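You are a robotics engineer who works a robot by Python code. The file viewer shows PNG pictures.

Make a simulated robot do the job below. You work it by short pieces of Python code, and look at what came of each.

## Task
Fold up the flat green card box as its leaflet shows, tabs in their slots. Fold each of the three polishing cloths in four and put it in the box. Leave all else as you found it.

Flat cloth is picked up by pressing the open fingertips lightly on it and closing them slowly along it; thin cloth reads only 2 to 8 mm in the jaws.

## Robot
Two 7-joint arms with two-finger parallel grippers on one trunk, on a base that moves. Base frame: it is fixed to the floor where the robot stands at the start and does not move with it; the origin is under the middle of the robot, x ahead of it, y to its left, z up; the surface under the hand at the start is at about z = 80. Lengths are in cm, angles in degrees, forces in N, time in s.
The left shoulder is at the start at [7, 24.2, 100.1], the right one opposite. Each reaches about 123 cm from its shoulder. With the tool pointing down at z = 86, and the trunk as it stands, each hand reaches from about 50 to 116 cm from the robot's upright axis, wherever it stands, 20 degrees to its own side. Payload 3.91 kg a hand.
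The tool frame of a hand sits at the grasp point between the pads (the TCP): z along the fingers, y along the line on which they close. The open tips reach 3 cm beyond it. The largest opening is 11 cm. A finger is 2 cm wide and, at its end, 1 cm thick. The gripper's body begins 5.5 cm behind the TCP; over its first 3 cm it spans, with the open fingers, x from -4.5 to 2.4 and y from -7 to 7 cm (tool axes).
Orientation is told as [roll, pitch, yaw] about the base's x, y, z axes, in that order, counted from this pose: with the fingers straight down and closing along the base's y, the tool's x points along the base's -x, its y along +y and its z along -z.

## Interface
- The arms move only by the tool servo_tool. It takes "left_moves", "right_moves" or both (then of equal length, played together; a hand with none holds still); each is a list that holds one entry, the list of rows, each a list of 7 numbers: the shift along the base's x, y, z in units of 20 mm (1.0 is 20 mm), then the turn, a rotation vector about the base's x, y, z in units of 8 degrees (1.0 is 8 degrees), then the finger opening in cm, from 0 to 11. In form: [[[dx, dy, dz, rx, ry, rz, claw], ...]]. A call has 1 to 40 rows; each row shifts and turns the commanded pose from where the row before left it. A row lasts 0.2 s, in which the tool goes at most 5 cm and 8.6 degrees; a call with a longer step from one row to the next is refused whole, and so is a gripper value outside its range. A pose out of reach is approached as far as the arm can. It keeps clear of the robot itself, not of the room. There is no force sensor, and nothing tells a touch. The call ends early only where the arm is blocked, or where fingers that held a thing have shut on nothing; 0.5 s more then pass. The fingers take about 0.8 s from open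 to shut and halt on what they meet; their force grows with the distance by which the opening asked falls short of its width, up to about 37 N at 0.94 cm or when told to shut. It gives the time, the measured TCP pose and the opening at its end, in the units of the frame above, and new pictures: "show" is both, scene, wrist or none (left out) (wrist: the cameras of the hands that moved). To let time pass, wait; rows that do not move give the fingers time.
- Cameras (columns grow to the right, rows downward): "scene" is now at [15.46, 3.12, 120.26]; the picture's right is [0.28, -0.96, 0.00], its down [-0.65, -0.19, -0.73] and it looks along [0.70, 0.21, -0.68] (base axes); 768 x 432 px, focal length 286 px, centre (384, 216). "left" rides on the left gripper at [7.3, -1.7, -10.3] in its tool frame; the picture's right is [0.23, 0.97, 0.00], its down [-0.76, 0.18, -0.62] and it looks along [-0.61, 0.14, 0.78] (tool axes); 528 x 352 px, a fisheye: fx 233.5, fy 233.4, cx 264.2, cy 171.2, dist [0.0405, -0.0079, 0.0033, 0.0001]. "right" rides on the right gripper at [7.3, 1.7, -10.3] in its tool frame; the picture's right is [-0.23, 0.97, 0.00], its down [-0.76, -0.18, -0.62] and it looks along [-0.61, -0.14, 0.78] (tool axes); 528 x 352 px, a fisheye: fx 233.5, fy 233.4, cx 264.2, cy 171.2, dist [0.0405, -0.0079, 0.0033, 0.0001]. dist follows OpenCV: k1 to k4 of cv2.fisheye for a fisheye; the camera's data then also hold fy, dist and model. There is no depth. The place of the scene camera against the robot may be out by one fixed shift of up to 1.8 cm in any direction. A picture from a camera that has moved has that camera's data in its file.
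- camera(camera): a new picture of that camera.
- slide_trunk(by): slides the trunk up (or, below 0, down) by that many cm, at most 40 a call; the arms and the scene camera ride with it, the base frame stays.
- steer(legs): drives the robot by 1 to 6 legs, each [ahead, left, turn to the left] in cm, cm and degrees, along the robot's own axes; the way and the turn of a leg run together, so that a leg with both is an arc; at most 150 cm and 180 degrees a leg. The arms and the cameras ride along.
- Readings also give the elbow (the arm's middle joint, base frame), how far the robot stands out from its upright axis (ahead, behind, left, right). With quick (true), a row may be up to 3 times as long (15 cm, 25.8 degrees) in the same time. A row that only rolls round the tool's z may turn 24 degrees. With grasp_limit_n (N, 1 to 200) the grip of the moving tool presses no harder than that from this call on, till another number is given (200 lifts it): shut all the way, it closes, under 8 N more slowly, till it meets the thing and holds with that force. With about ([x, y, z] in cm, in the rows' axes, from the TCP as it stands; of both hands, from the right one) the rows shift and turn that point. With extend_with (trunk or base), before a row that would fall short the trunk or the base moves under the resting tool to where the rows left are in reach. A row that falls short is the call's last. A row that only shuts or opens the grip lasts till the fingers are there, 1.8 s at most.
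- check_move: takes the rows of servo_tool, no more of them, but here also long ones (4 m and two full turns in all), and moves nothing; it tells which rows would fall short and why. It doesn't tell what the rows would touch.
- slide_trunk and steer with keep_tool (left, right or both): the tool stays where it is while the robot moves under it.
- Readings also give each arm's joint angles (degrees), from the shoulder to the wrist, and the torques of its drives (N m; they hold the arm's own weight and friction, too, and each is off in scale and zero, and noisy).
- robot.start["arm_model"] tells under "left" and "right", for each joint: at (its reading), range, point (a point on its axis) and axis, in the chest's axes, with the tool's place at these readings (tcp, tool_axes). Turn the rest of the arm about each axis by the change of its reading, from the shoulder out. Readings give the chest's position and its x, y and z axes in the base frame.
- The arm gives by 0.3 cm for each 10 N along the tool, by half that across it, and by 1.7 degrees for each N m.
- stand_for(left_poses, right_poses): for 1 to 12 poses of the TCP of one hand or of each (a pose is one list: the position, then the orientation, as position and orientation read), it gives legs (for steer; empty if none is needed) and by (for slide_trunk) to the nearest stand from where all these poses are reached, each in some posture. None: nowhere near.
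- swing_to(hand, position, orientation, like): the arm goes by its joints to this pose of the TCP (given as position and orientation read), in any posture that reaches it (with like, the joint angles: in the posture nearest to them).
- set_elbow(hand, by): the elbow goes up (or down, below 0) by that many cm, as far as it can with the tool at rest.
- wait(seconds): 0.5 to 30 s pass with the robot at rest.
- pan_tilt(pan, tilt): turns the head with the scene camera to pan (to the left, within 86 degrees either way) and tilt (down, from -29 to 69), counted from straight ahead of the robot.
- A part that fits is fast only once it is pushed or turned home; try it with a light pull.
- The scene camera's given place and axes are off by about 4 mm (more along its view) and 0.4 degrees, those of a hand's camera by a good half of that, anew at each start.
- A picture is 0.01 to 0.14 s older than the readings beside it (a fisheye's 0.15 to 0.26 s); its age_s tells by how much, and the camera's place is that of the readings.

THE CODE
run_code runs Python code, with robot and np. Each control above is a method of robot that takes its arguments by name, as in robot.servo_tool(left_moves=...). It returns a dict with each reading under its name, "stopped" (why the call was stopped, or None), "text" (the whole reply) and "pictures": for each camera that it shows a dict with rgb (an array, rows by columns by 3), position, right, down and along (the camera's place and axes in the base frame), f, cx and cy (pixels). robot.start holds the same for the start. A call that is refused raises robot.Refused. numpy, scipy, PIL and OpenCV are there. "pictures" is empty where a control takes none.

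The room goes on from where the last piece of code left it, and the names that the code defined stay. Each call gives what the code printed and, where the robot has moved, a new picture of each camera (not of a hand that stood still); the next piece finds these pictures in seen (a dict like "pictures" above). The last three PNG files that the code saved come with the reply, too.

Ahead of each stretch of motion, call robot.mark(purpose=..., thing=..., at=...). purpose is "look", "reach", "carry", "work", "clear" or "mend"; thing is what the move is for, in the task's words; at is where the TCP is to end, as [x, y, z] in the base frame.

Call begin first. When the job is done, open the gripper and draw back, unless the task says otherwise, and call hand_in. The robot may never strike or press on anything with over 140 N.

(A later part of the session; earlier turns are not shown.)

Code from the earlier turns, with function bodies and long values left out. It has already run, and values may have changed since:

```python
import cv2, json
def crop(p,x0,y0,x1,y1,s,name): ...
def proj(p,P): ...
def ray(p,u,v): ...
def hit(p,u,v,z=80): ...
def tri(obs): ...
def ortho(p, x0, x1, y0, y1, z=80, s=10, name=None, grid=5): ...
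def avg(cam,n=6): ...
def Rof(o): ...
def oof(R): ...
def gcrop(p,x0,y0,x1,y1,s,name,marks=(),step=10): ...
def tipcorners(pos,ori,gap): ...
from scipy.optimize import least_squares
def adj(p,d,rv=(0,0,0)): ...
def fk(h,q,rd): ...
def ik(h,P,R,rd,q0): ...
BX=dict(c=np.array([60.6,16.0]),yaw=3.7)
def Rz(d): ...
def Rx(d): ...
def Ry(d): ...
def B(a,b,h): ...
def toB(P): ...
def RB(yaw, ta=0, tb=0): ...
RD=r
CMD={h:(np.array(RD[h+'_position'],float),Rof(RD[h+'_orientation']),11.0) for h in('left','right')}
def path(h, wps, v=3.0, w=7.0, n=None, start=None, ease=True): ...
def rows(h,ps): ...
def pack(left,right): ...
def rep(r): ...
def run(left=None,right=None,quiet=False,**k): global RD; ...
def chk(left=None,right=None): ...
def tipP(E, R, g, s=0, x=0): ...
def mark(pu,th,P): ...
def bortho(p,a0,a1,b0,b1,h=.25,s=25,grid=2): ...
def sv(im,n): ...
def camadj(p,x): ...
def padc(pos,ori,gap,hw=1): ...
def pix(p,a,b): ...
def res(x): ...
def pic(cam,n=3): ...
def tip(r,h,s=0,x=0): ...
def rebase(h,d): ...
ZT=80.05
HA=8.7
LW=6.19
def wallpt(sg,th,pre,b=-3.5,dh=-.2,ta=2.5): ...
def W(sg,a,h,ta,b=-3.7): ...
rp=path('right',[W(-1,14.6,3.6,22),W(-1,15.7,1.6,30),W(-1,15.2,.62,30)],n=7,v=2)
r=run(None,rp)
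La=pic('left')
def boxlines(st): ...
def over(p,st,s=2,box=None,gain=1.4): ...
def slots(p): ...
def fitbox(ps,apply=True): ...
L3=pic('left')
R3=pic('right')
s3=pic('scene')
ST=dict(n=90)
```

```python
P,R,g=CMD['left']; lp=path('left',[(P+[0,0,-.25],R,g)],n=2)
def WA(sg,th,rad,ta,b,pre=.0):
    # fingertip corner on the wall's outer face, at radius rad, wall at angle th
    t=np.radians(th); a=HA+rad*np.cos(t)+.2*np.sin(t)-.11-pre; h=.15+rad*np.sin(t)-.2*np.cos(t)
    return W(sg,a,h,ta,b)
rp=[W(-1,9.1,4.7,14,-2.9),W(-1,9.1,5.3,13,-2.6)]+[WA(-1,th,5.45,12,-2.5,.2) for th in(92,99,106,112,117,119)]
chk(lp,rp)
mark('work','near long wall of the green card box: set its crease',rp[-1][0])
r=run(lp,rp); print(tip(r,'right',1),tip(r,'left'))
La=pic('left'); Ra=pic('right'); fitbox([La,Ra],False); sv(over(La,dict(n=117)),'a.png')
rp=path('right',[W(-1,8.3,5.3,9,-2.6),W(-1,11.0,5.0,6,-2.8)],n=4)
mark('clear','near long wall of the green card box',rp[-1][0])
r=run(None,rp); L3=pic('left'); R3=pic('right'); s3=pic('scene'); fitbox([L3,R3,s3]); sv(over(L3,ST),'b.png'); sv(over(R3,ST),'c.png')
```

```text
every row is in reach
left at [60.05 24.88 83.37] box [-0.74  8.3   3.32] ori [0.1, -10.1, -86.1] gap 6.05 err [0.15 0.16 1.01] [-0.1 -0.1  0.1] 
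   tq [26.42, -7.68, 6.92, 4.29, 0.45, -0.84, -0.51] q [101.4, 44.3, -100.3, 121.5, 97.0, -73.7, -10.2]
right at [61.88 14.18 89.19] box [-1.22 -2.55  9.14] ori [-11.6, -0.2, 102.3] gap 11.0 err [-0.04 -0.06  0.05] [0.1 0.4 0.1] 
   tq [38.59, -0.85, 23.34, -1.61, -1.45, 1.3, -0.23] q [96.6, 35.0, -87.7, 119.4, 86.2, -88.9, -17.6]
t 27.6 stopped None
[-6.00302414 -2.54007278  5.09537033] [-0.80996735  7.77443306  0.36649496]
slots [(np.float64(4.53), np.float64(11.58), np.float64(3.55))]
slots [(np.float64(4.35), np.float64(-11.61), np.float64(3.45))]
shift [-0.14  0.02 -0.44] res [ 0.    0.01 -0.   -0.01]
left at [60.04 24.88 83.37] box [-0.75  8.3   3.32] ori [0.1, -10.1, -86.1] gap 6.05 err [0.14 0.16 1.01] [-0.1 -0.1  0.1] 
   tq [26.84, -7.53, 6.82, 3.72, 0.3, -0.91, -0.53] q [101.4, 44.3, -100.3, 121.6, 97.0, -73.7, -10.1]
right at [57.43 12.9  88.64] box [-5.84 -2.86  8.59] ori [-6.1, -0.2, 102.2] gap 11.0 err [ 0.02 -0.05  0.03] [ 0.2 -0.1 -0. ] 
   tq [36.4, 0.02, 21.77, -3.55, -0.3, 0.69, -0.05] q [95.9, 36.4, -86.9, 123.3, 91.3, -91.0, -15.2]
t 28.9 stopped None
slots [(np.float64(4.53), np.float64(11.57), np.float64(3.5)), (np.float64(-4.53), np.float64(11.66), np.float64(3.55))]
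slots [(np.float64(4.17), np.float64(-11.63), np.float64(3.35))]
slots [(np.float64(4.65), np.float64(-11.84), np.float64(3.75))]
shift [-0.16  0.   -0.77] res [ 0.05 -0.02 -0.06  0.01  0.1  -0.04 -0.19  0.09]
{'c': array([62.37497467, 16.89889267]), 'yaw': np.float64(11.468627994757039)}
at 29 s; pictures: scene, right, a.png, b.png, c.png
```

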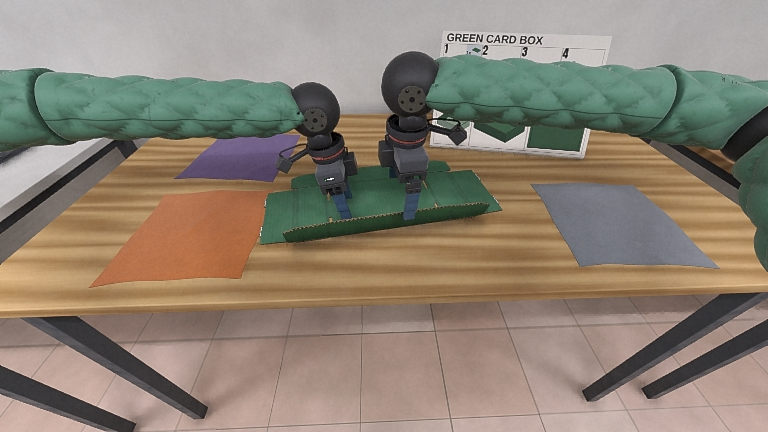

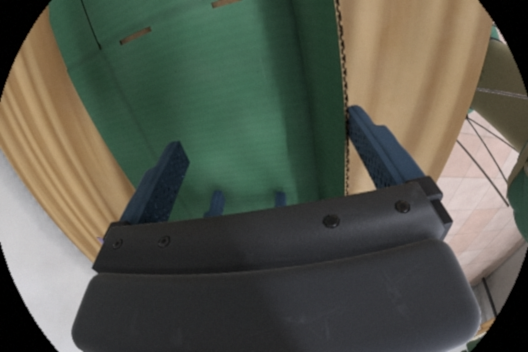

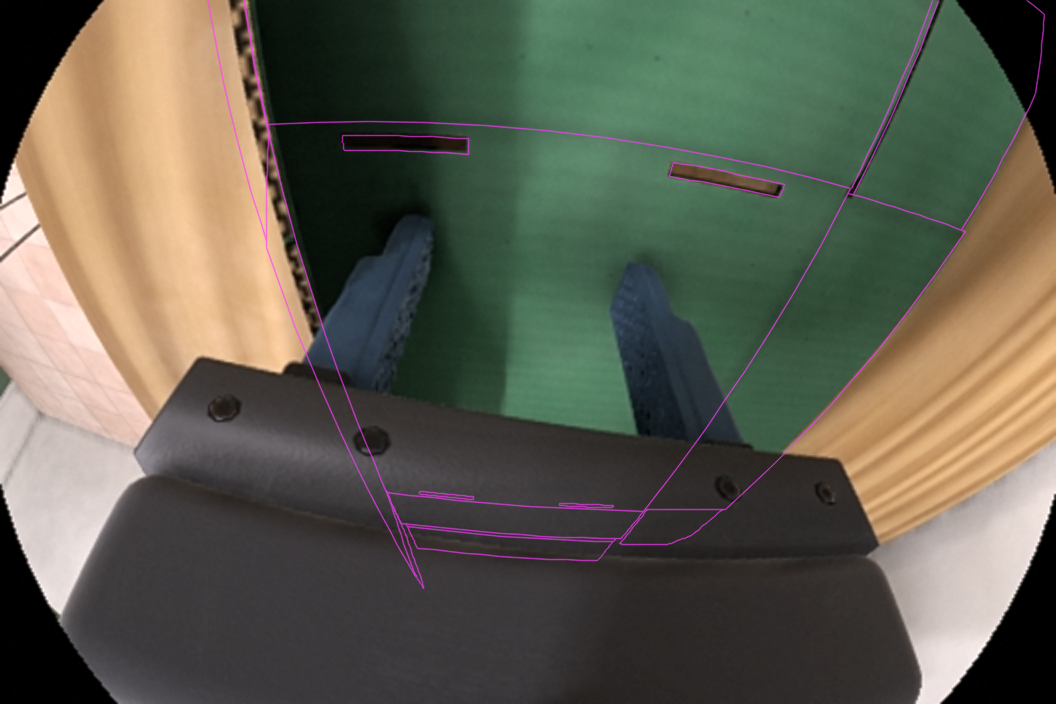

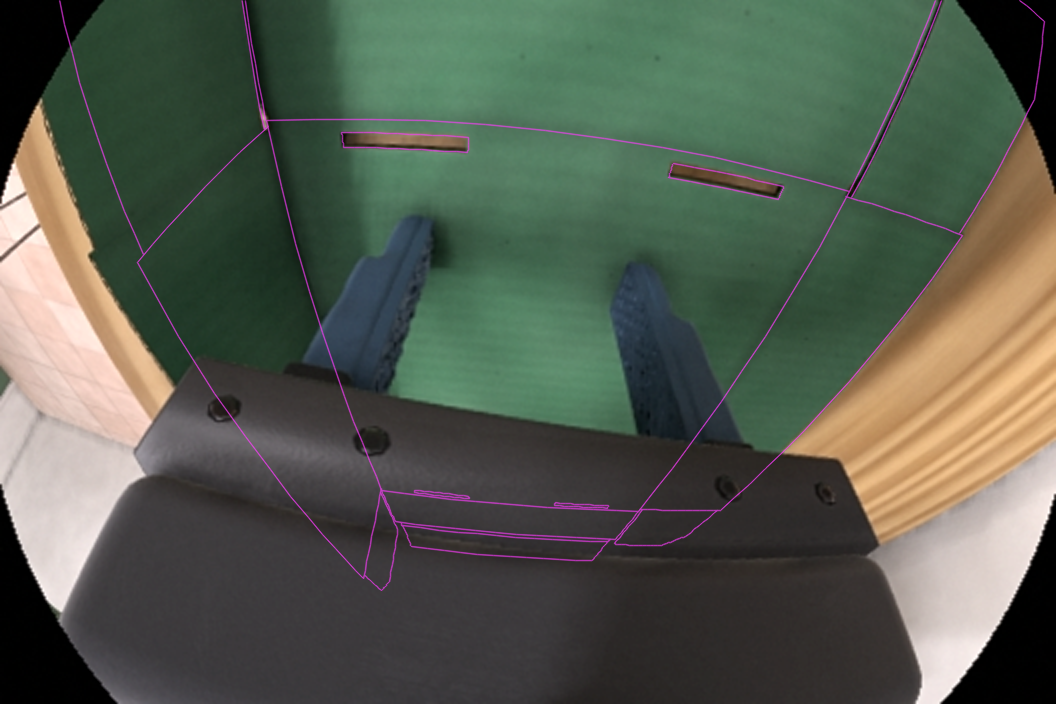

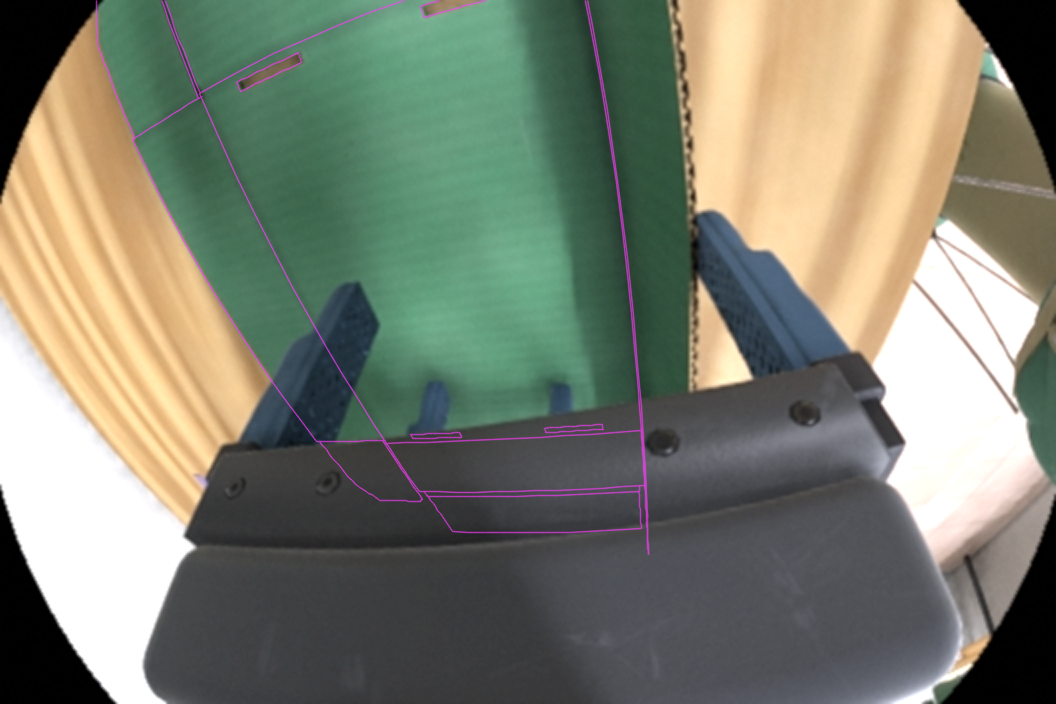

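```python
def wallang(p,u,v,sa):
    ths=np.arange(0,170,.25); t=np.radians(ths); best=None
    for b in np.arange(-14,14,.1):
        P=np.stack([sa*(8.7+6.19*np.cos(t)),np.full_like(t,b),.15+6.19*np.sin(t)],-1)@Rz(BX['yaw']).T+np.r_[BX['c'],ZT]
        e=np.linalg.norm(proj(p,P)-[u,v],axis=1)
        for i in np.where((e[1:-1]<e[:-2])&(e[1:-1]<=e[2:])&(e[1:-1]<.8))[0]+1: print((ths[i],round(b,1),round(e[i],1)),end=' ')
    print()
wallang(L3,47,127,-1); wallang(R3,341,30,-1); print(tip(RD,'right',1))
a=gcrop(R3,300,60,400,200,7,None); b=gcrop(L3,0,60,100,200,7,None); sv(np.hstack([a,b]),'a.png')
sv(over(s3,dict(n=72),5,(245,140,525,270)),'b.png')
```

```text
(np.float64(38.75), np.float64(10.2), np.float64(0.2)) (np.float64(40.0), np.float64(10.3), np.float64(0.7)) (np.float64(75.0), np.float64(12.0), np.float64(0.4)) 

[-10.79115302  -2.98911994   5.02255551]
at 29 s; pictures: a.png, b.png
```

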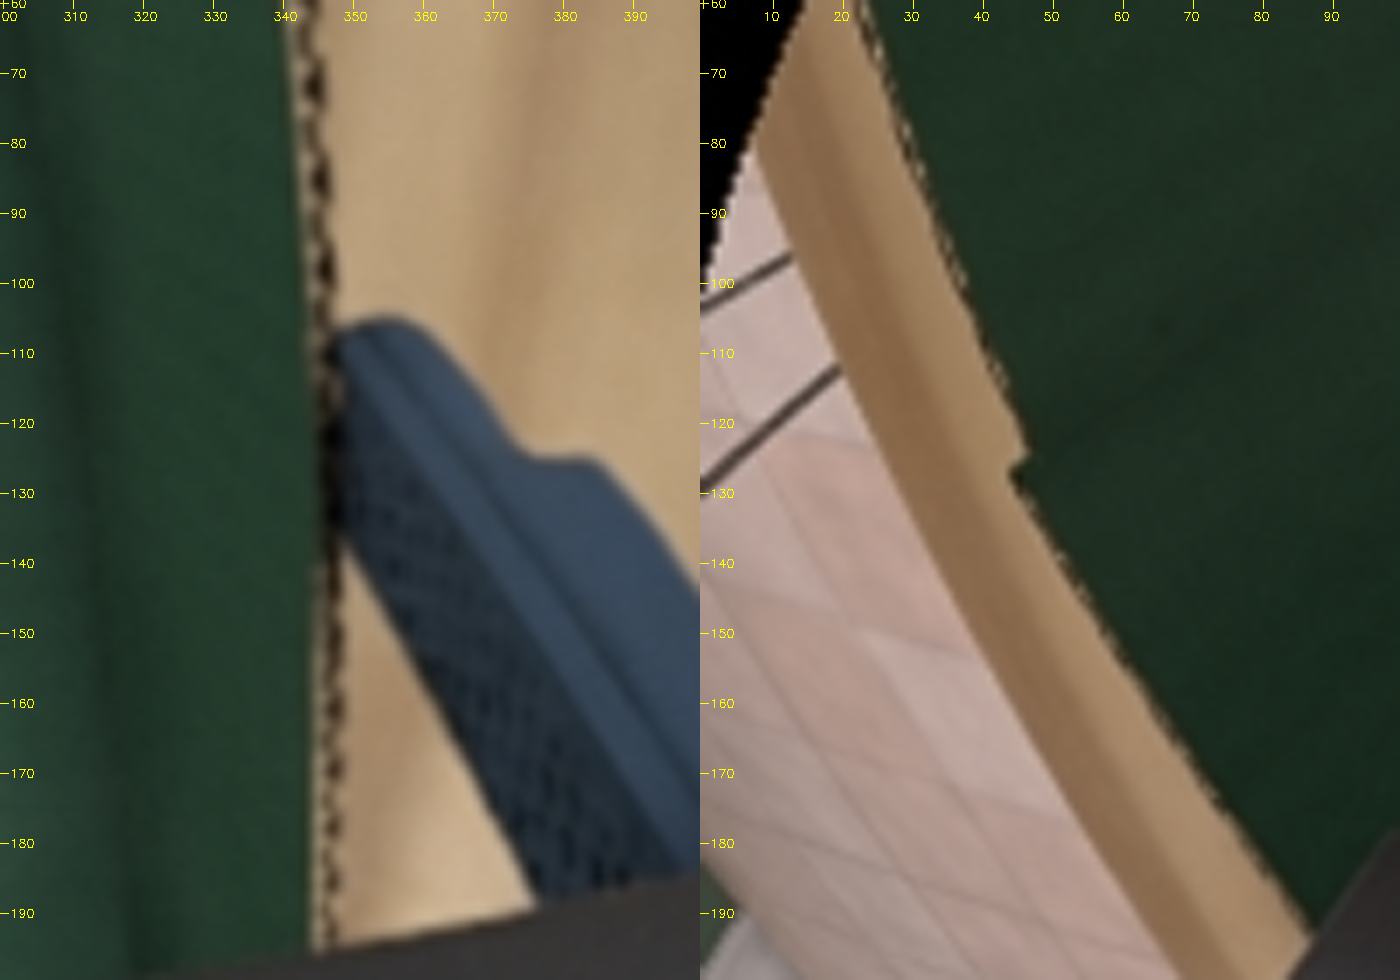

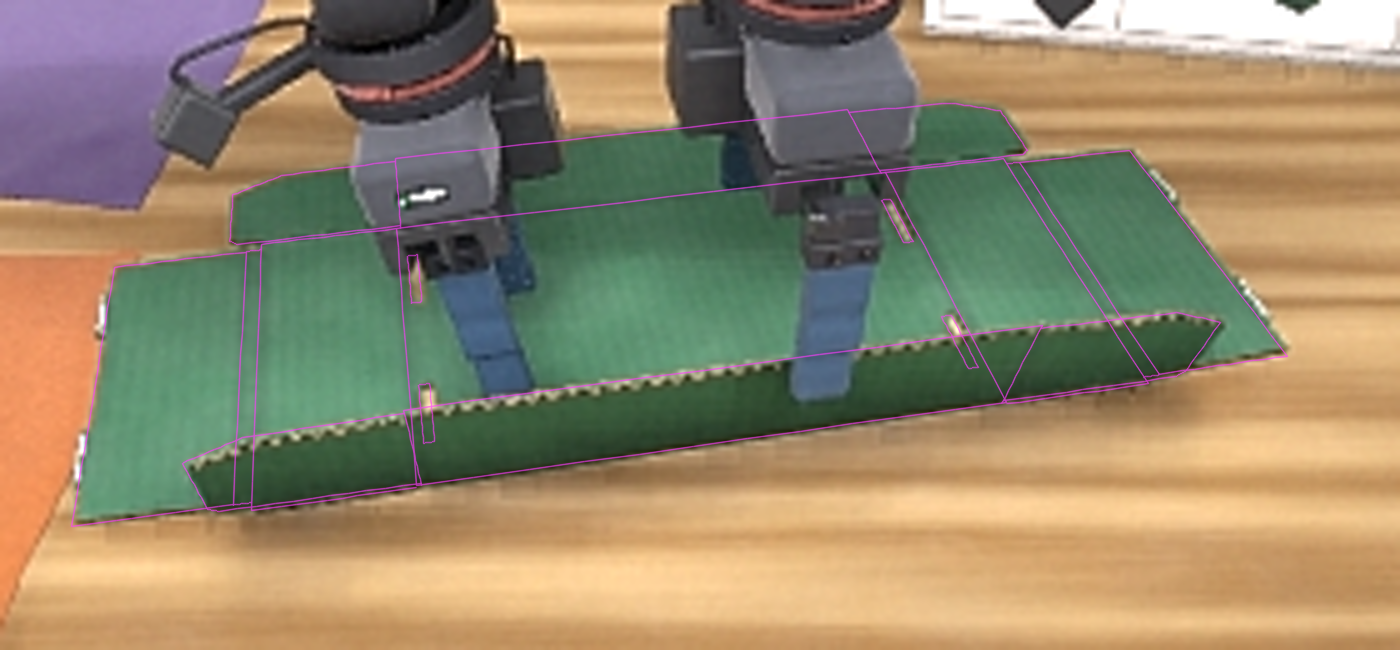

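```python
lp=path('left',[tipP(B(-.7,7.9,1.0),RB(-92,0,-9),6),tipP(B(-.2,7.6,1.6),RB(-45,0,-4),8),tipP(B(0,7.5,1.0),RB(-3),11),tipP(B(0,7.5,-.6),RB(0),11)],w=8.2)
rp=path('right',[W(-1,11.4,5.0,8,-5.7)],n=5)
chk(lp,rp)
mark('reach','green card box: hold its floor along the middle line',lp[-1][0])
r=run(lp,rp); print(tip(r,'left',1),tip(r,'left',-1))
L3=pic('left'); R3=pic('right'); s3=pic('scene'); fitbox([L3,R3,s3]); sv(over(s3,dict(n=72),5,(245,140,525,270)),'b.png')
```

```text
every row is in reach
left at [60.88 24.32 83.27] box [0.01 7.57 3.22] ori [0.1, -0.2, 11.0] gap 10.85 err [-0.    0.07  0.82] [ 0.1 -0.2 -0.5] 
   tq [30.32, -7.79, 9.39, 1.53, 0.39, 0.14, -0.3] q [107.1, 38.6, -106.8, 119.0, 98.3, -78.4, 88.5]
right at [57.21  9.97 88.86] box [-6.44 -5.76  8.81] ori [-7.9, -0.3, 101.7] gap 11.0 err [-0.05 -0.08  0.07] [0.3 0.2 0.2] 
   tq [36.28, -1.16, 20.61, -2.73, -0.49, 0.78, 0.15] q [96.5, 40.1, -87.3, 125.6, 90.1, -90.2, -16.1]
t 32.0 stopped None
[ 0.06527564 13.00014397  0.22949119] [-0.02340039  2.15052287  0.2105545 ]
slots [(np.float64(5.62), np.float64(-11.36), np.float64(3.05)), (np.float64(4.59), np.float64(11.58), np.float64(3.25)), (np.float64(-4.32), np.float64(11.23), np.float64(3.5))]
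slots [(np.float64(5.37), np.float64(-11.71), np.float64(3.35)), (np.float64(-3.89), np.float64(-11.89), np.float64(3.5))]
slots [(np.float64(4.83), np.float64(11.35), np.float64(3.45))]
shift [ 0.49 -0.15  1.77] res [-0.19 -0.25  0.12  0.02 -0.13  0.08  0.06  0.1   0.16 -0.01 -0.06  0.12]
{'c': array([62.88628292, 16.84975291]), 'yaw': np.float64(13.2423658338701)}
at 32 s; pictures: scene, right, left, b.png
```

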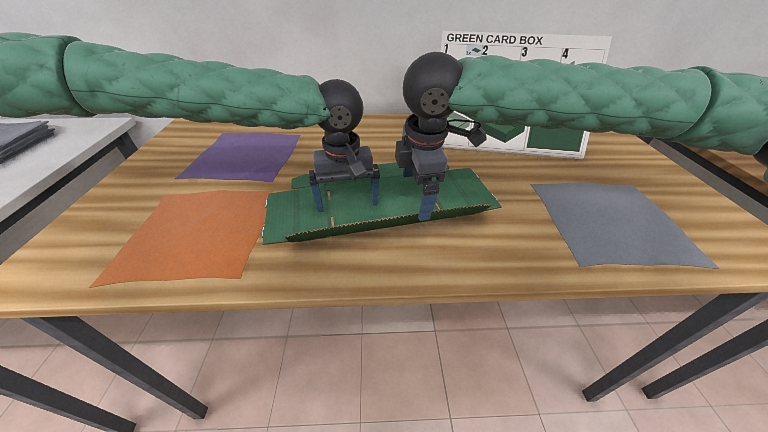

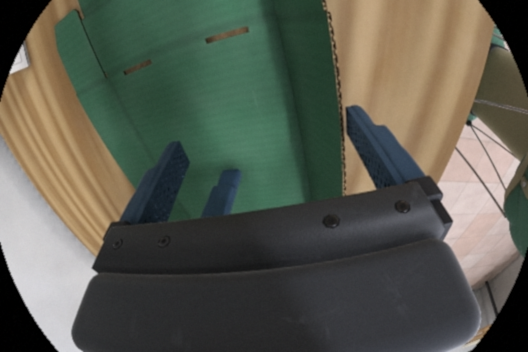

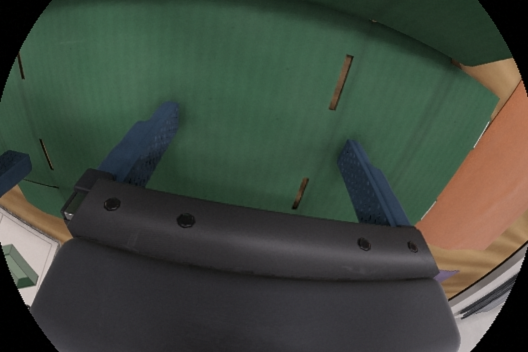

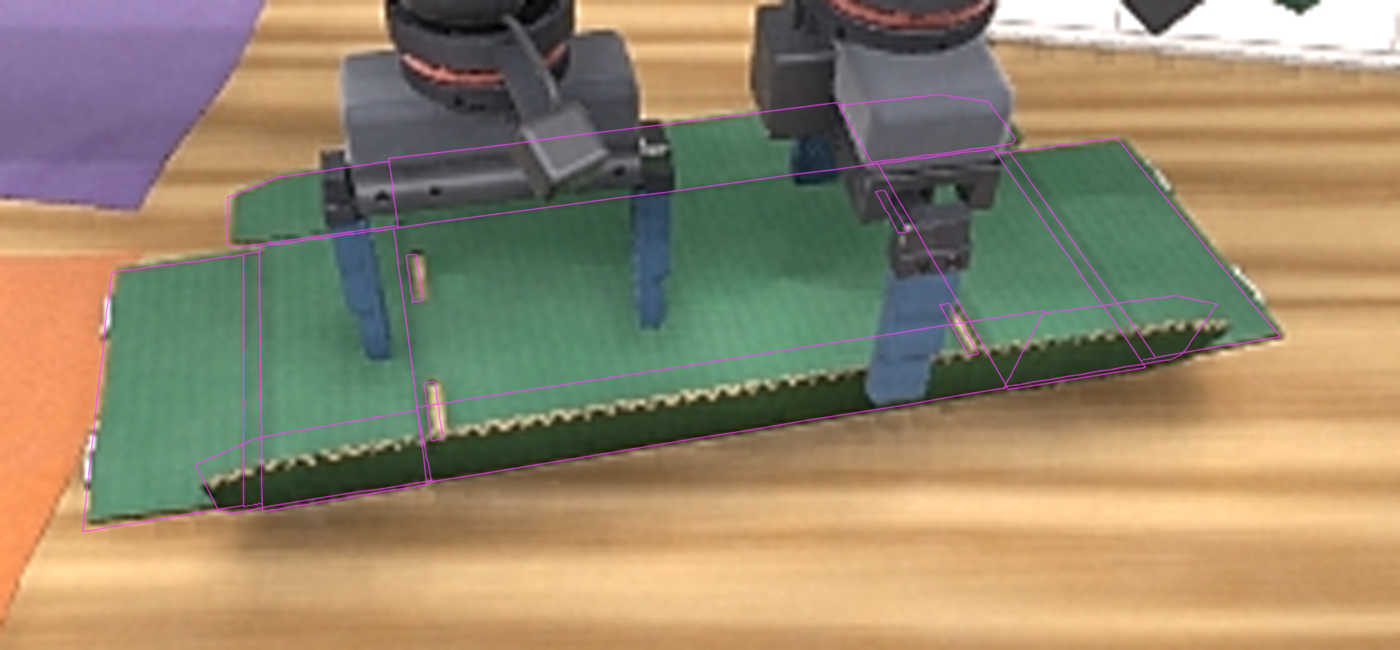

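```python
def edgeang(p,sa,bs,lo=20,hi=150):
    # angle at which the wall's cut edge (tan flutes) best fits the picture
    im=cv2.GaussianBlur(p['rgb'].astype(np.float32),(0,0),.7); sc=[]; ths=np.arange(lo,hi,.5)
    for th in ths:
        t=np.radians(th); P=np.array([B(sa*(8.7+6.19*np.cos(t)+.05*np.sin(t)),b,.15+6.19*np.sin(t)-.05*np.cos(t)) for b in bs]); uv=proj(p,P).astype(np.float32)
        v=cv2.remap(im,uv[None,:,0],uv[None,:,1],cv2.INTER_LINEAR)[0][:,0]; sc.append(np.abs(np.diff(v)).mean())
    return ths[int(np.argmax(sc))],round(max(sc),1)
for i in range(3):
    p=pic('right',1); print(edgeang(p,-1,np.arange(-13,-7.5,.1),40,90),edgeang(pic('scene',2),-1,np.arange(-2,11,.1),40,90))
    if i<2: r=robot.wait(seconds=2)
rep(r); print(tip(r,'right',1))
a=gcrop(R3,300,60,400,200,7,None); b=gcrop(p,300,60,400,200,7,None); sv(np.hstack([a,b]),'a.png')
```

```text
(np.float64(58.0), np.float32(14.1)) (np.float64(59.5), np.float32(6.3))
(np.float64(59.0), np.float32(13.4)) (np.float64(59.5), np.float32(6.5))
(np.float64(59.0), np.float32(13.1)) (np.float64(59.5), np.float32(6.4))
left at [60.89 24.32 83.26] box [-0.23  7.73  3.21] ori [0.0, -0.1, 11.0] gap 10.85 err [0.01 0.07 0.81] [ 0.  -0.1 -0.5] 
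   tq [32.67, -7.92, 9.53, -0.56, -0.4, 0.29, 0.1] q [107.1, 38.6, -106.8, 118.9, 98.4, -78.5, 88.5]
right at [57.27  9.97 88.82] box [-7.04 -5.41  8.77] ori [-7.9, -0.3, 101.7] gap 11.0 err [ 0.01 -0.08  0.03] [0.3 0.2 0.2] 
   tq [35.64, -0.67, 21.34, -1.38, -0.44, 0.77, -0.09] q [96.5, 40.1, -87.3, 125.4, 90.1, -90.2, -16.2]
t 36.0 stopped None
[-12.07601326  -5.25524792   5.0425777 ]
at 36 s; pictures: scene, a.png
```

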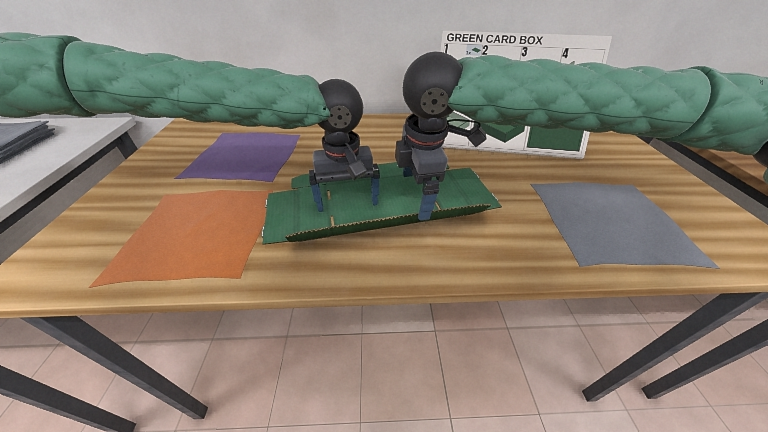

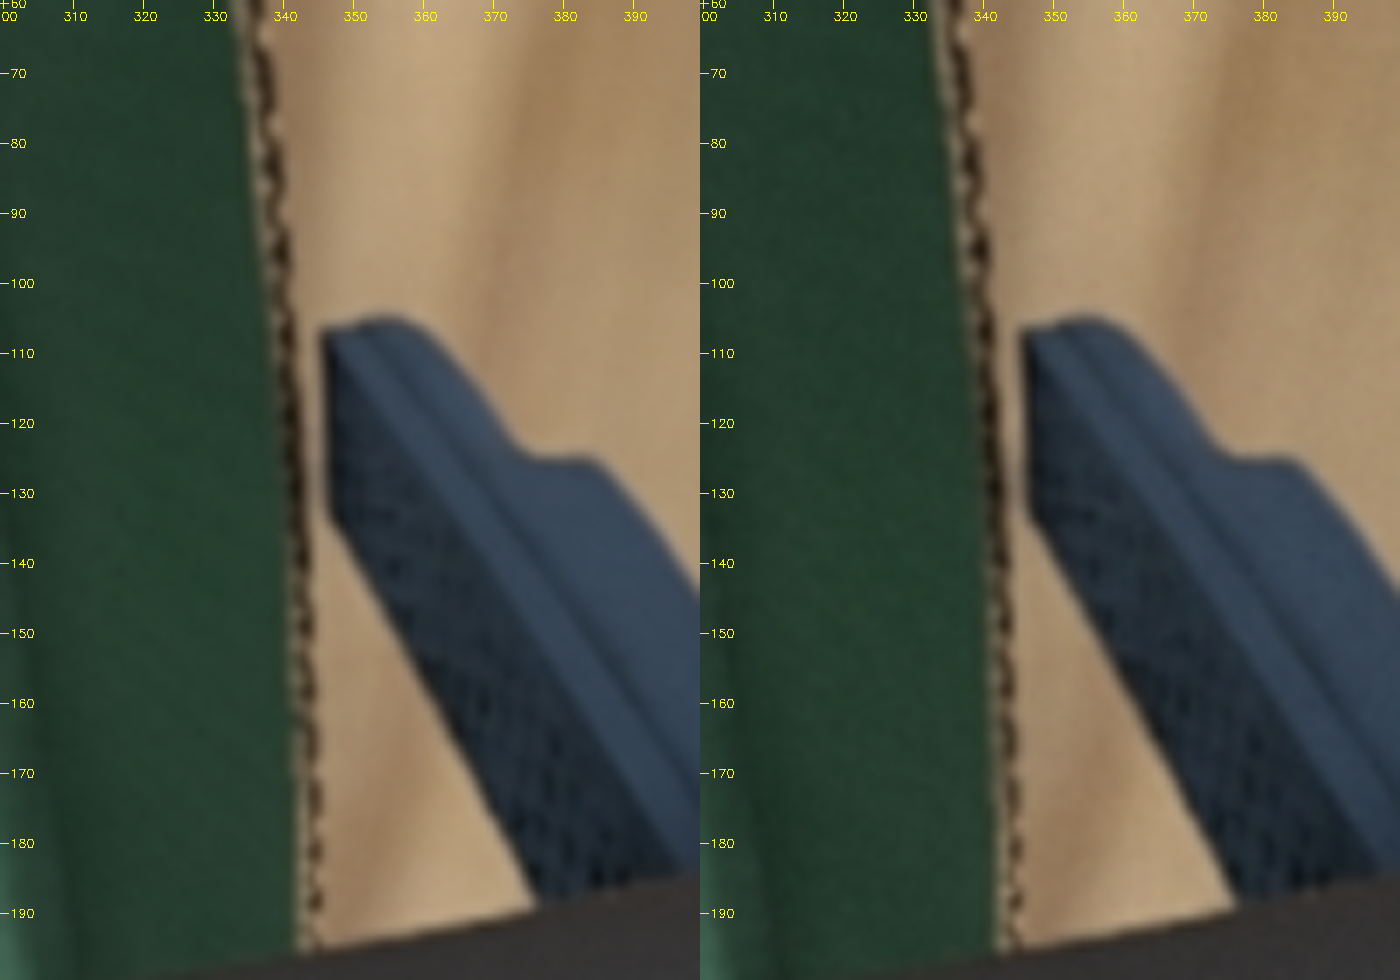

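```python
b=-5.4
rp=[W(-1,11.6,4.85,10,b),W(-1,10.5,5.1,12,b),W(-1,9.4,5.35,12,b)]+[WA(-1,th,5.35,12,b,.15) for th in(98,111,124,136,145,150)]
mark('work','near long wall of the green card box: crease it nearly flat',rp[-1][0])
r=run(None,rp); print(tip(r,'right',1))
L3=pic('left'); R3=pic('right'); s3=pic('scene'); fitbox([L3,R3,s3],False); sv(over(L3,dict(n=150)),'a.png'); sv(over(R3,dict(n=150)),'b.png')
```

```text
left at [60.94 24.31 83.26] box [-0.19  7.71  3.21] ori [0.0, -0.3, 11.5] gap 10.88 err [0.06 0.06 0.81] [ 0.1 -0.3  0. ] 
   tq [32.1, -8.38, 9.8, 1.68, 0.15, -0.03, -0.44] q [107.1, 38.6, -106.8, 118.8, 98.3, -78.4, 89.0]
right at [64.81 11.67 87.59] box [ 0.69 -5.48  7.54] ori [-10.6, 0.1, 103.6] gap 11.0 err [-0.14 -0.12  0.46] [-0.4  1.3  0.4] 
   tq [34.41, -2.36, 18.0, -4.18, -1.66, 1.83, -0.05] q [95.2, 36.8, -88.4, 116.6, 85.7, -88.2, -23.7]
t 38.2 stopped None
[-4.16811721 -5.51990146  3.57946756]
slots [(np.float64(4.65), np.float64(11.63), np.float64(3.3)), (np.float64(4.89), np.float64(-11.58), np.float64(3.05))]
slots [(np.float64(4.82), np.float64(-11.67), np.float64(3.5))]
slots [(np.float64(4.76), np.float64(11.39), np.float64(3.4))]
shift [ 0.18 -0.06  0.45] res [ 0.02 -0.04 -0.03 -0.05  0.04  0.04 -0.04  0.1 ]
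at 39 s; pictures: scene, right, a.png, b.png
```

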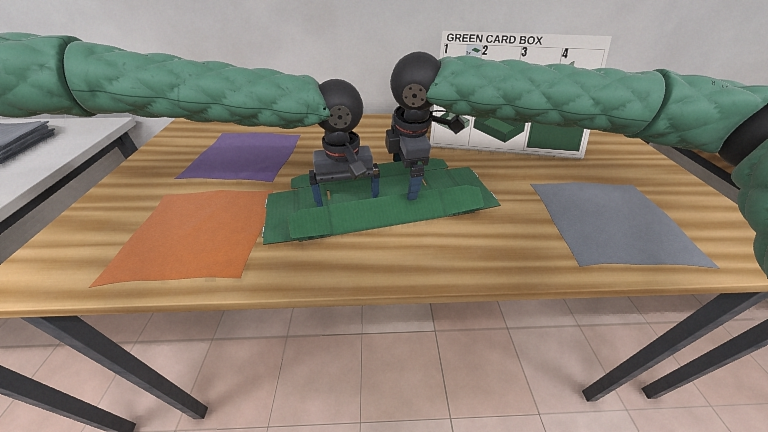

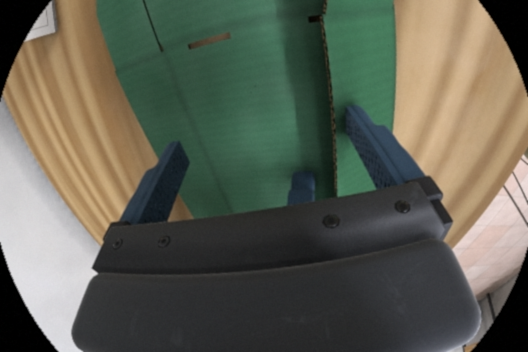

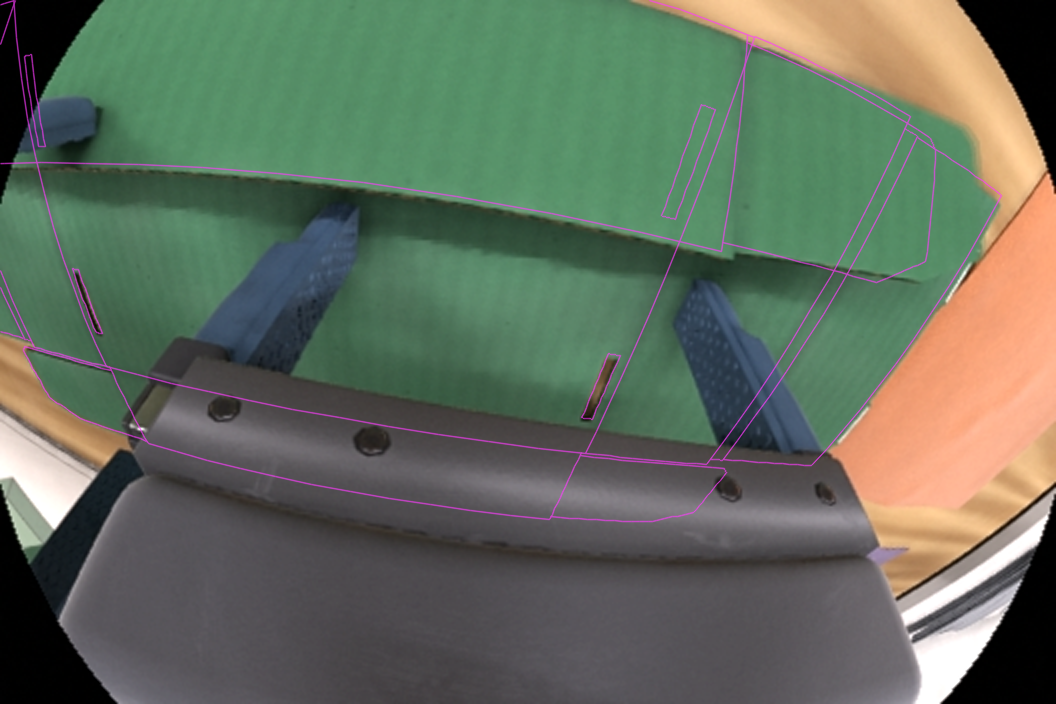

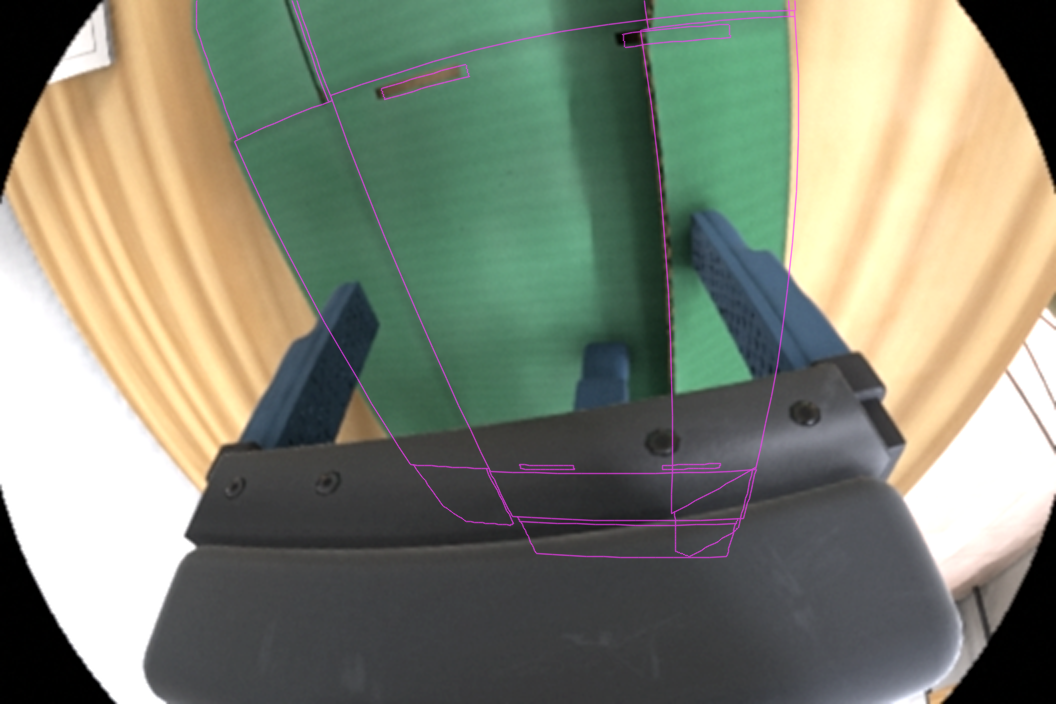

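```python
fitbox([L3,R3,s3])
E=tip(RD,'right',1); print(E, np.degrees(np.arctan2(E[2]-.105,-(E[0]+8.7))), edgeang(R3,-1,np.arange(-13,-7.5,.1),120,165))
r=robot.wait(seconds=2); rep(r)
rp=[WA(-1,th,5.6,12,b,0) for th in(140,128,112,96)]+[W(-1,10.5,6.3,10,b),W(-1,11.6,7.2,8,b)]
mark('clear','near long wall of the green card box',rp[-1][0])
r=run(None,rp)
L3=pic('left'); R3=pic('right'); s3=pic('scene'); fitbox([L3,R3,s3]); an=edgeang(s3,-1,np.arange(-2,11,.1),40,100); print(an,edgeang(R3,-1,np.arange(-13,-7.5,.1),40,100))
sv(over(s3,dict(n=an[0]),5,(245,140,525,270)),'b.png')
```

```text
slots [(np.float64(4.65), np.float64(11.63), np.float64(3.3)), (np.float64(4.89), np.float64(-11.58), np.float64(3.05))]
slots [(np.float64(4.82), np.float64(-11.67), np.float64(3.5))]
slots [(np.float64(4.76), np.float64(11.39), np.float64(3.4))]
shift [ 0.18 -0.06  0.45] res [ 0.02 -0.04 -0.03 -0.05  0.04  0.04 -0.04  0.1 ]
{'c': array([63.07304679, 16.83593006]), 'yaw': np.float64(13.694165296328855)}
[-4.38969611 -5.42921873  3.57946756] 141.12826378846842 (np.float64(146.0), np.float32(5.1))
left at [60.94 24.31 83.26] box [-0.3   7.77  3.21] ori [0.0, -0.2, 11.5] gap 10.88 err [0.06 0.06 0.81] [ 0.  -0.2  0. ] 
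   tq [32.21, -8.63, 9.38, 1.59, -0.01, 0.12, -0.32] q [107.1, 38.6, -106.8, 118.8, 98.3, -78.4, 89.0]
right at [64.89 11.7  87.48] box [ 0.55 -5.42  7.43] ori [-10.9, 0.2, 103.6] gap 11.0 err [-0.06 -0.09  0.35] [-0.4  1.   0.4] 
   tq [36.0, -3.07, 20.55, -3.34, -1.43, 1.79, 0.16] q [95.2, 36.8, -88.4, 116.7, 85.3, -88.1, -23.6]
t 40.9 stopped None
left at [60.95 24.31 83.26] box [-0.29  7.76  3.21] ori [0.0, -0.2, 11.6] gap 10.88 err [0.07 0.06 0.81] [ 0.  -0.2  0.1] 
   tq [30.79, -7.33, 9.53, 1.32, 0.06, 0.0, -0.28] q [107.2, 38.6, -106.8, 118.9, 98.4, -78.5, 89.1]
right at [58.01  9.96 91.  ] box [-6.55 -5.48 10.95] ori [-7.9, -0.3, 103.5] gap 11.0 err [ 0.04 -0.07  0.01] [ 0.3  0.2 -0.2] 
   tq [37.09, -2.12, 20.59, -2.7, -0.43, 0.3, -0.07] q [97.8, 39.9, -86.0, 124.1, 92.1, -91.2, -19.1]
t 42.7 stopped None
slots [(np.float64(4.61), np.float64(11.63), np.float64(3.3)), (np.float64(-4.24), np.float64(11.68), np.float64(3.45))]
slots [(np.float64(4.4), np.float64(-11.68), np.float64(3.35)), (np.float64(-4.64), np.float64(-11.62), np.float64(3.4))]
slots [(np.float64(4.65), np.float64(11.41), np.float64(3.35))]
shift [ 0.03 -0.01 -0.69] res [ 0.14 -0.08 -0.18 -0.02  0.07  0.01 -0.06  0.06  0.05  0.07]
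{'c': array([63.10000767, 16.83618607]), 'yaw': np.float64(13.00821709837739)}
(np.float64(79.5), np.float32(4.1)) (np.float64(80.5), np.float32(12.4))
at 43 s; pictures: scene, right, b.png
```

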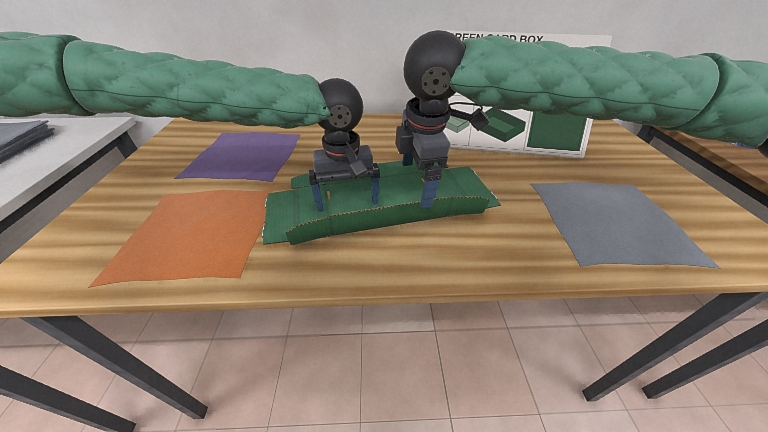

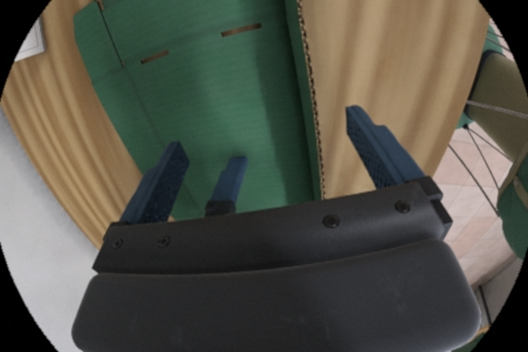

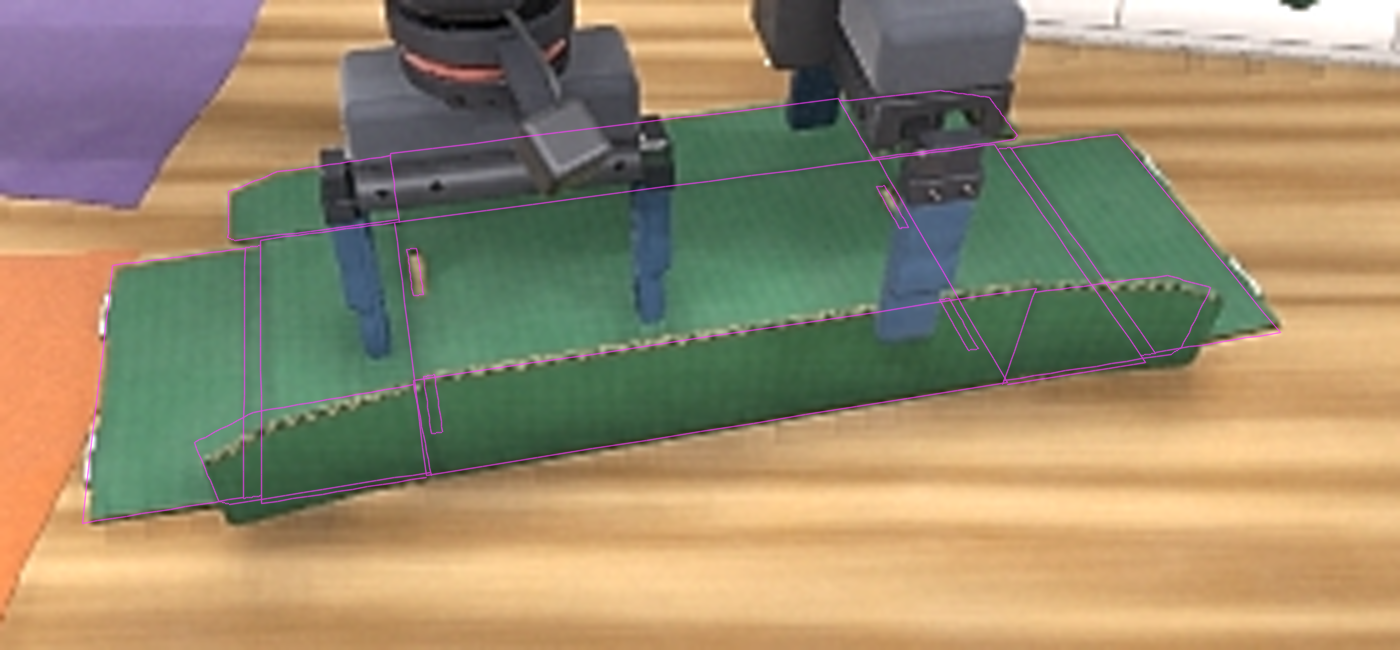

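```python
ST=dict(n=80,nl=-9,nr=-9)
b=-5.4
def wallpt(sg,th,pre,b=-5.4,dh=-.2,ta=2.5):
    t=np.radians(th)
    return tipP(B(sg*(HA+LW*np.cos(t)-.11-pre),b,.1+LW*np.sin(t)+dh),RB(90,-sg*ta),11,-sg)
rp=path('right',[W(1,3.5,8.3,-5,b),W(1,9,7.3,0,b),W(1,15.0,2.6,3,b),W(1,15.5,.9,3,b)],v=3.2)
mark('reach','far long wall of the green card box: its edge',rp[-1][0])
chk(None,rp); r=run(None,rp)
L3=pic('left'); R3=pic('right'); s3=pic('scene'); fitbox([L3,R3,s3],False); print(tip(r,'right',-1))
sv(bortho(R3,0,20,-16,4,h=.21,s=40),'a.png')
```

```text
every row is in reach
left at [60.95 24.31 83.26] box [-0.41  7.77  3.21] ori [0.0, -0.2, 11.6] gap 10.88 err [0.07 0.06 0.81] [ 0.  -0.2  0.1] 
   tq [30.66, -7.8, 8.6, 1.01, -0.27, -0.09, -0.34] q [107.3, 38.6, -106.7, 119.0, 98.5, -78.6, 89.2]
right at [74.24 13.81 84.2 ] box [10.17 -5.46  4.15] ori [3.0, -0.2, 103.2] gap 11.0 err [ 0.02 -0.05 -0.03] [0.2 0.  0.2] 
   tq [46.37, 0.95, 25.08, -0.98, -0.27, 0.72, 0.03] q [93.0, 28.8, -89.6, 96.7, 94.9, -92.9, -35.1]
t 44.7 stopped None
slots [(np.float64(4.42), np.float64(11.71), np.float64(3.4)), (np.float64(4.76), np.float64(-11.51), np.float64(2.95)), (np.float64(-4.44), np.float64(11.65), np.float64(3.5))]
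slots [(np.float64(4.89), np.float64(-11.58), np.float64(3.45)), (np.float64(-4.02), np.float64(-11.63), np.float64(3.2))]
slots [(np.float64(4.65), np.float64(-11.81), np.float64(3.25)), (np.float64(4.5), np.float64(11.47), np.float64(3.45))]
shift [0.16 0.01 0.77] res [ 0.17 -0.03  0.14 -0.02 -0.14 -0.09  0.01  0.05 -0.25 -0.03  0.12  0.14
  0.04  0.11]
[15.50833524 -5.4267158   0.86628364]
at 45 s; pictures: scene, right, a.png
```

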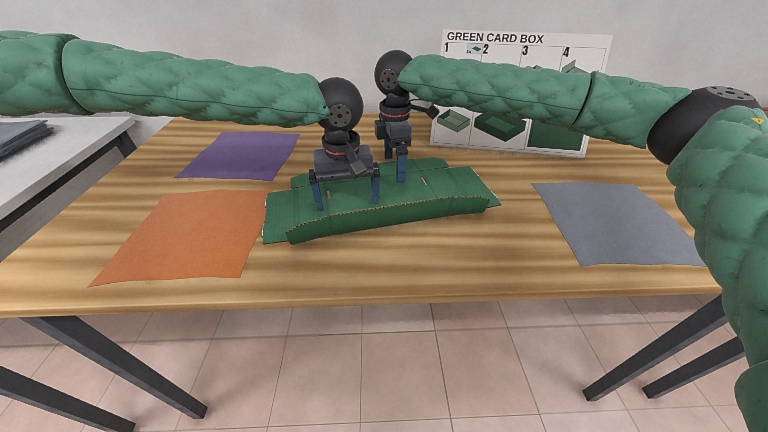

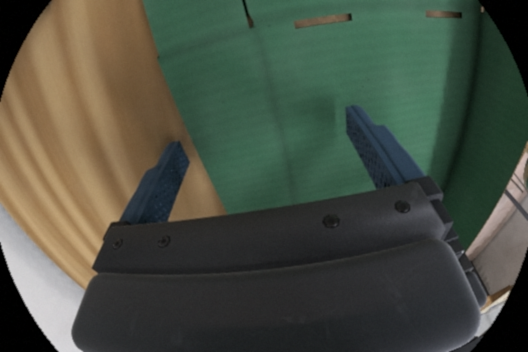

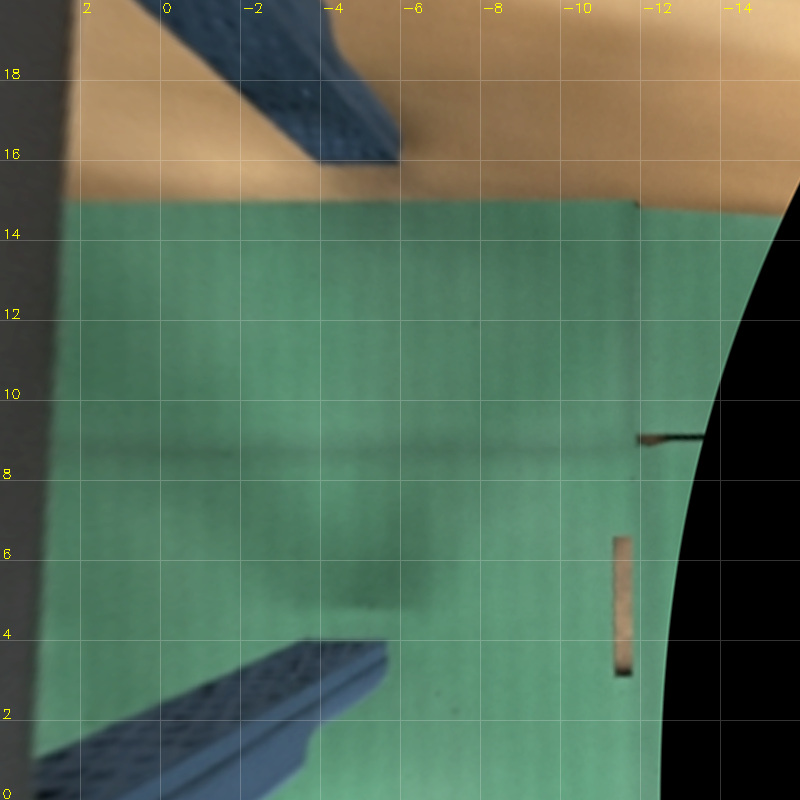

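```python
BX['c']=B(.11,0,0)[:2]; BX['yaw']+=.3
rp=[W(1,15.35,.2,2.8,b),W(1,15.3,-.1,2.8,b),wallpt(1,0,0,ta=2.8),wallpt(1,0,.35,ta=2.8),wallpt(1,0,.62,ta=2.8),wallpt(1,0,.62,ta=2.8)]
rp+=[wallpt(1,th,.65,ta=2.8) for th in(1,2.5,4.5,7,10,14,18,22)]
mark('work','far long wall of the green card box: lift its edge',rp[-1][0])
r=run(None,rp); print(tip(r,'right',-1))
```

```text
left at [60.77 24.31 83.26] box [-0.66  7.81  3.21] ori [0.0, 0.0, 11.0] gap 10.9 err [-0.11  0.06  0.81] [ 0.   0.  -0.5] 
   tq [31.4, -6.34, 9.75, -2.7, -1.18, 0.01, -0.08] q [107.1, 38.6, -106.8, 119.0, 98.5, -78.5, 88.6]
right at [72.52 13.54 85.57] box [ 8.3  -5.38  5.52] ori [2.9, -0.1, 103.1] gap 11.0 err [-0.04  0.02  0.04] [ 0.1  0.1 -0.2] 
   tq [42.59, -0.18, 23.54, -0.49, -0.21, 0.55, -0.06] q [93.5, 29.8, -89.1, 99.3, 95.4, -93.4, -33.5]
t 48.0 stopped None
[13.6394445  -5.38917067  2.24558575]
at 48 s; pictures: scene, right
```

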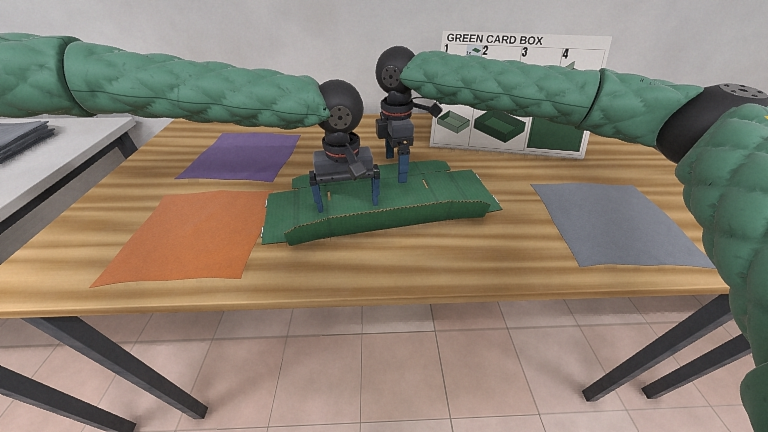

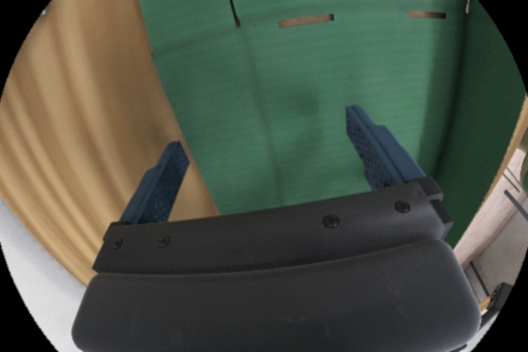

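```python
L3=pic('left'); R3=pic('right'); s3=pic('scene'); fitbox([L3,R3,s3],False)
print(toB(R3['position']),toB(L3['position']),toB(s3['position']))
sv(bortho(R3,0,20,-20,4,h=.21,s=40),'a.png'); sv(bortho(s3,-4,20,-26,26,h=.21,s=26),'b.png')
```

```text
slots [(np.float64(4.19), np.float64(11.64), np.float64(3.35)), (np.float64(-4.7), np.float64(11.88), np.float64(3.6))]
slots [(np.float64(3.72), np.float64(-11.54), np.float64(3.5)), (np.float64(-5.39), np.float64(-11.31), np.float64(3.4))]
slots [(np.float64(4.2), np.float64(11.43), np.float64(3.45)), (np.float64(3.58), np.float64(-11.85), np.float64(3.35))]
shift [-0.56  0.14 -1.49] res [ 0.13 -0.01 -0.14 -0.02 -0.   -0.05 -0.06 -0.04  0.06  0.1   0.07  0.13]
[  6.8965863  -12.65331718  15.83279995] [-7.81200897  6.46522355 13.26154549] [-49.3748388   10.93186321  41.15760874]
at 48 s; pictures: a.png, b.png
```

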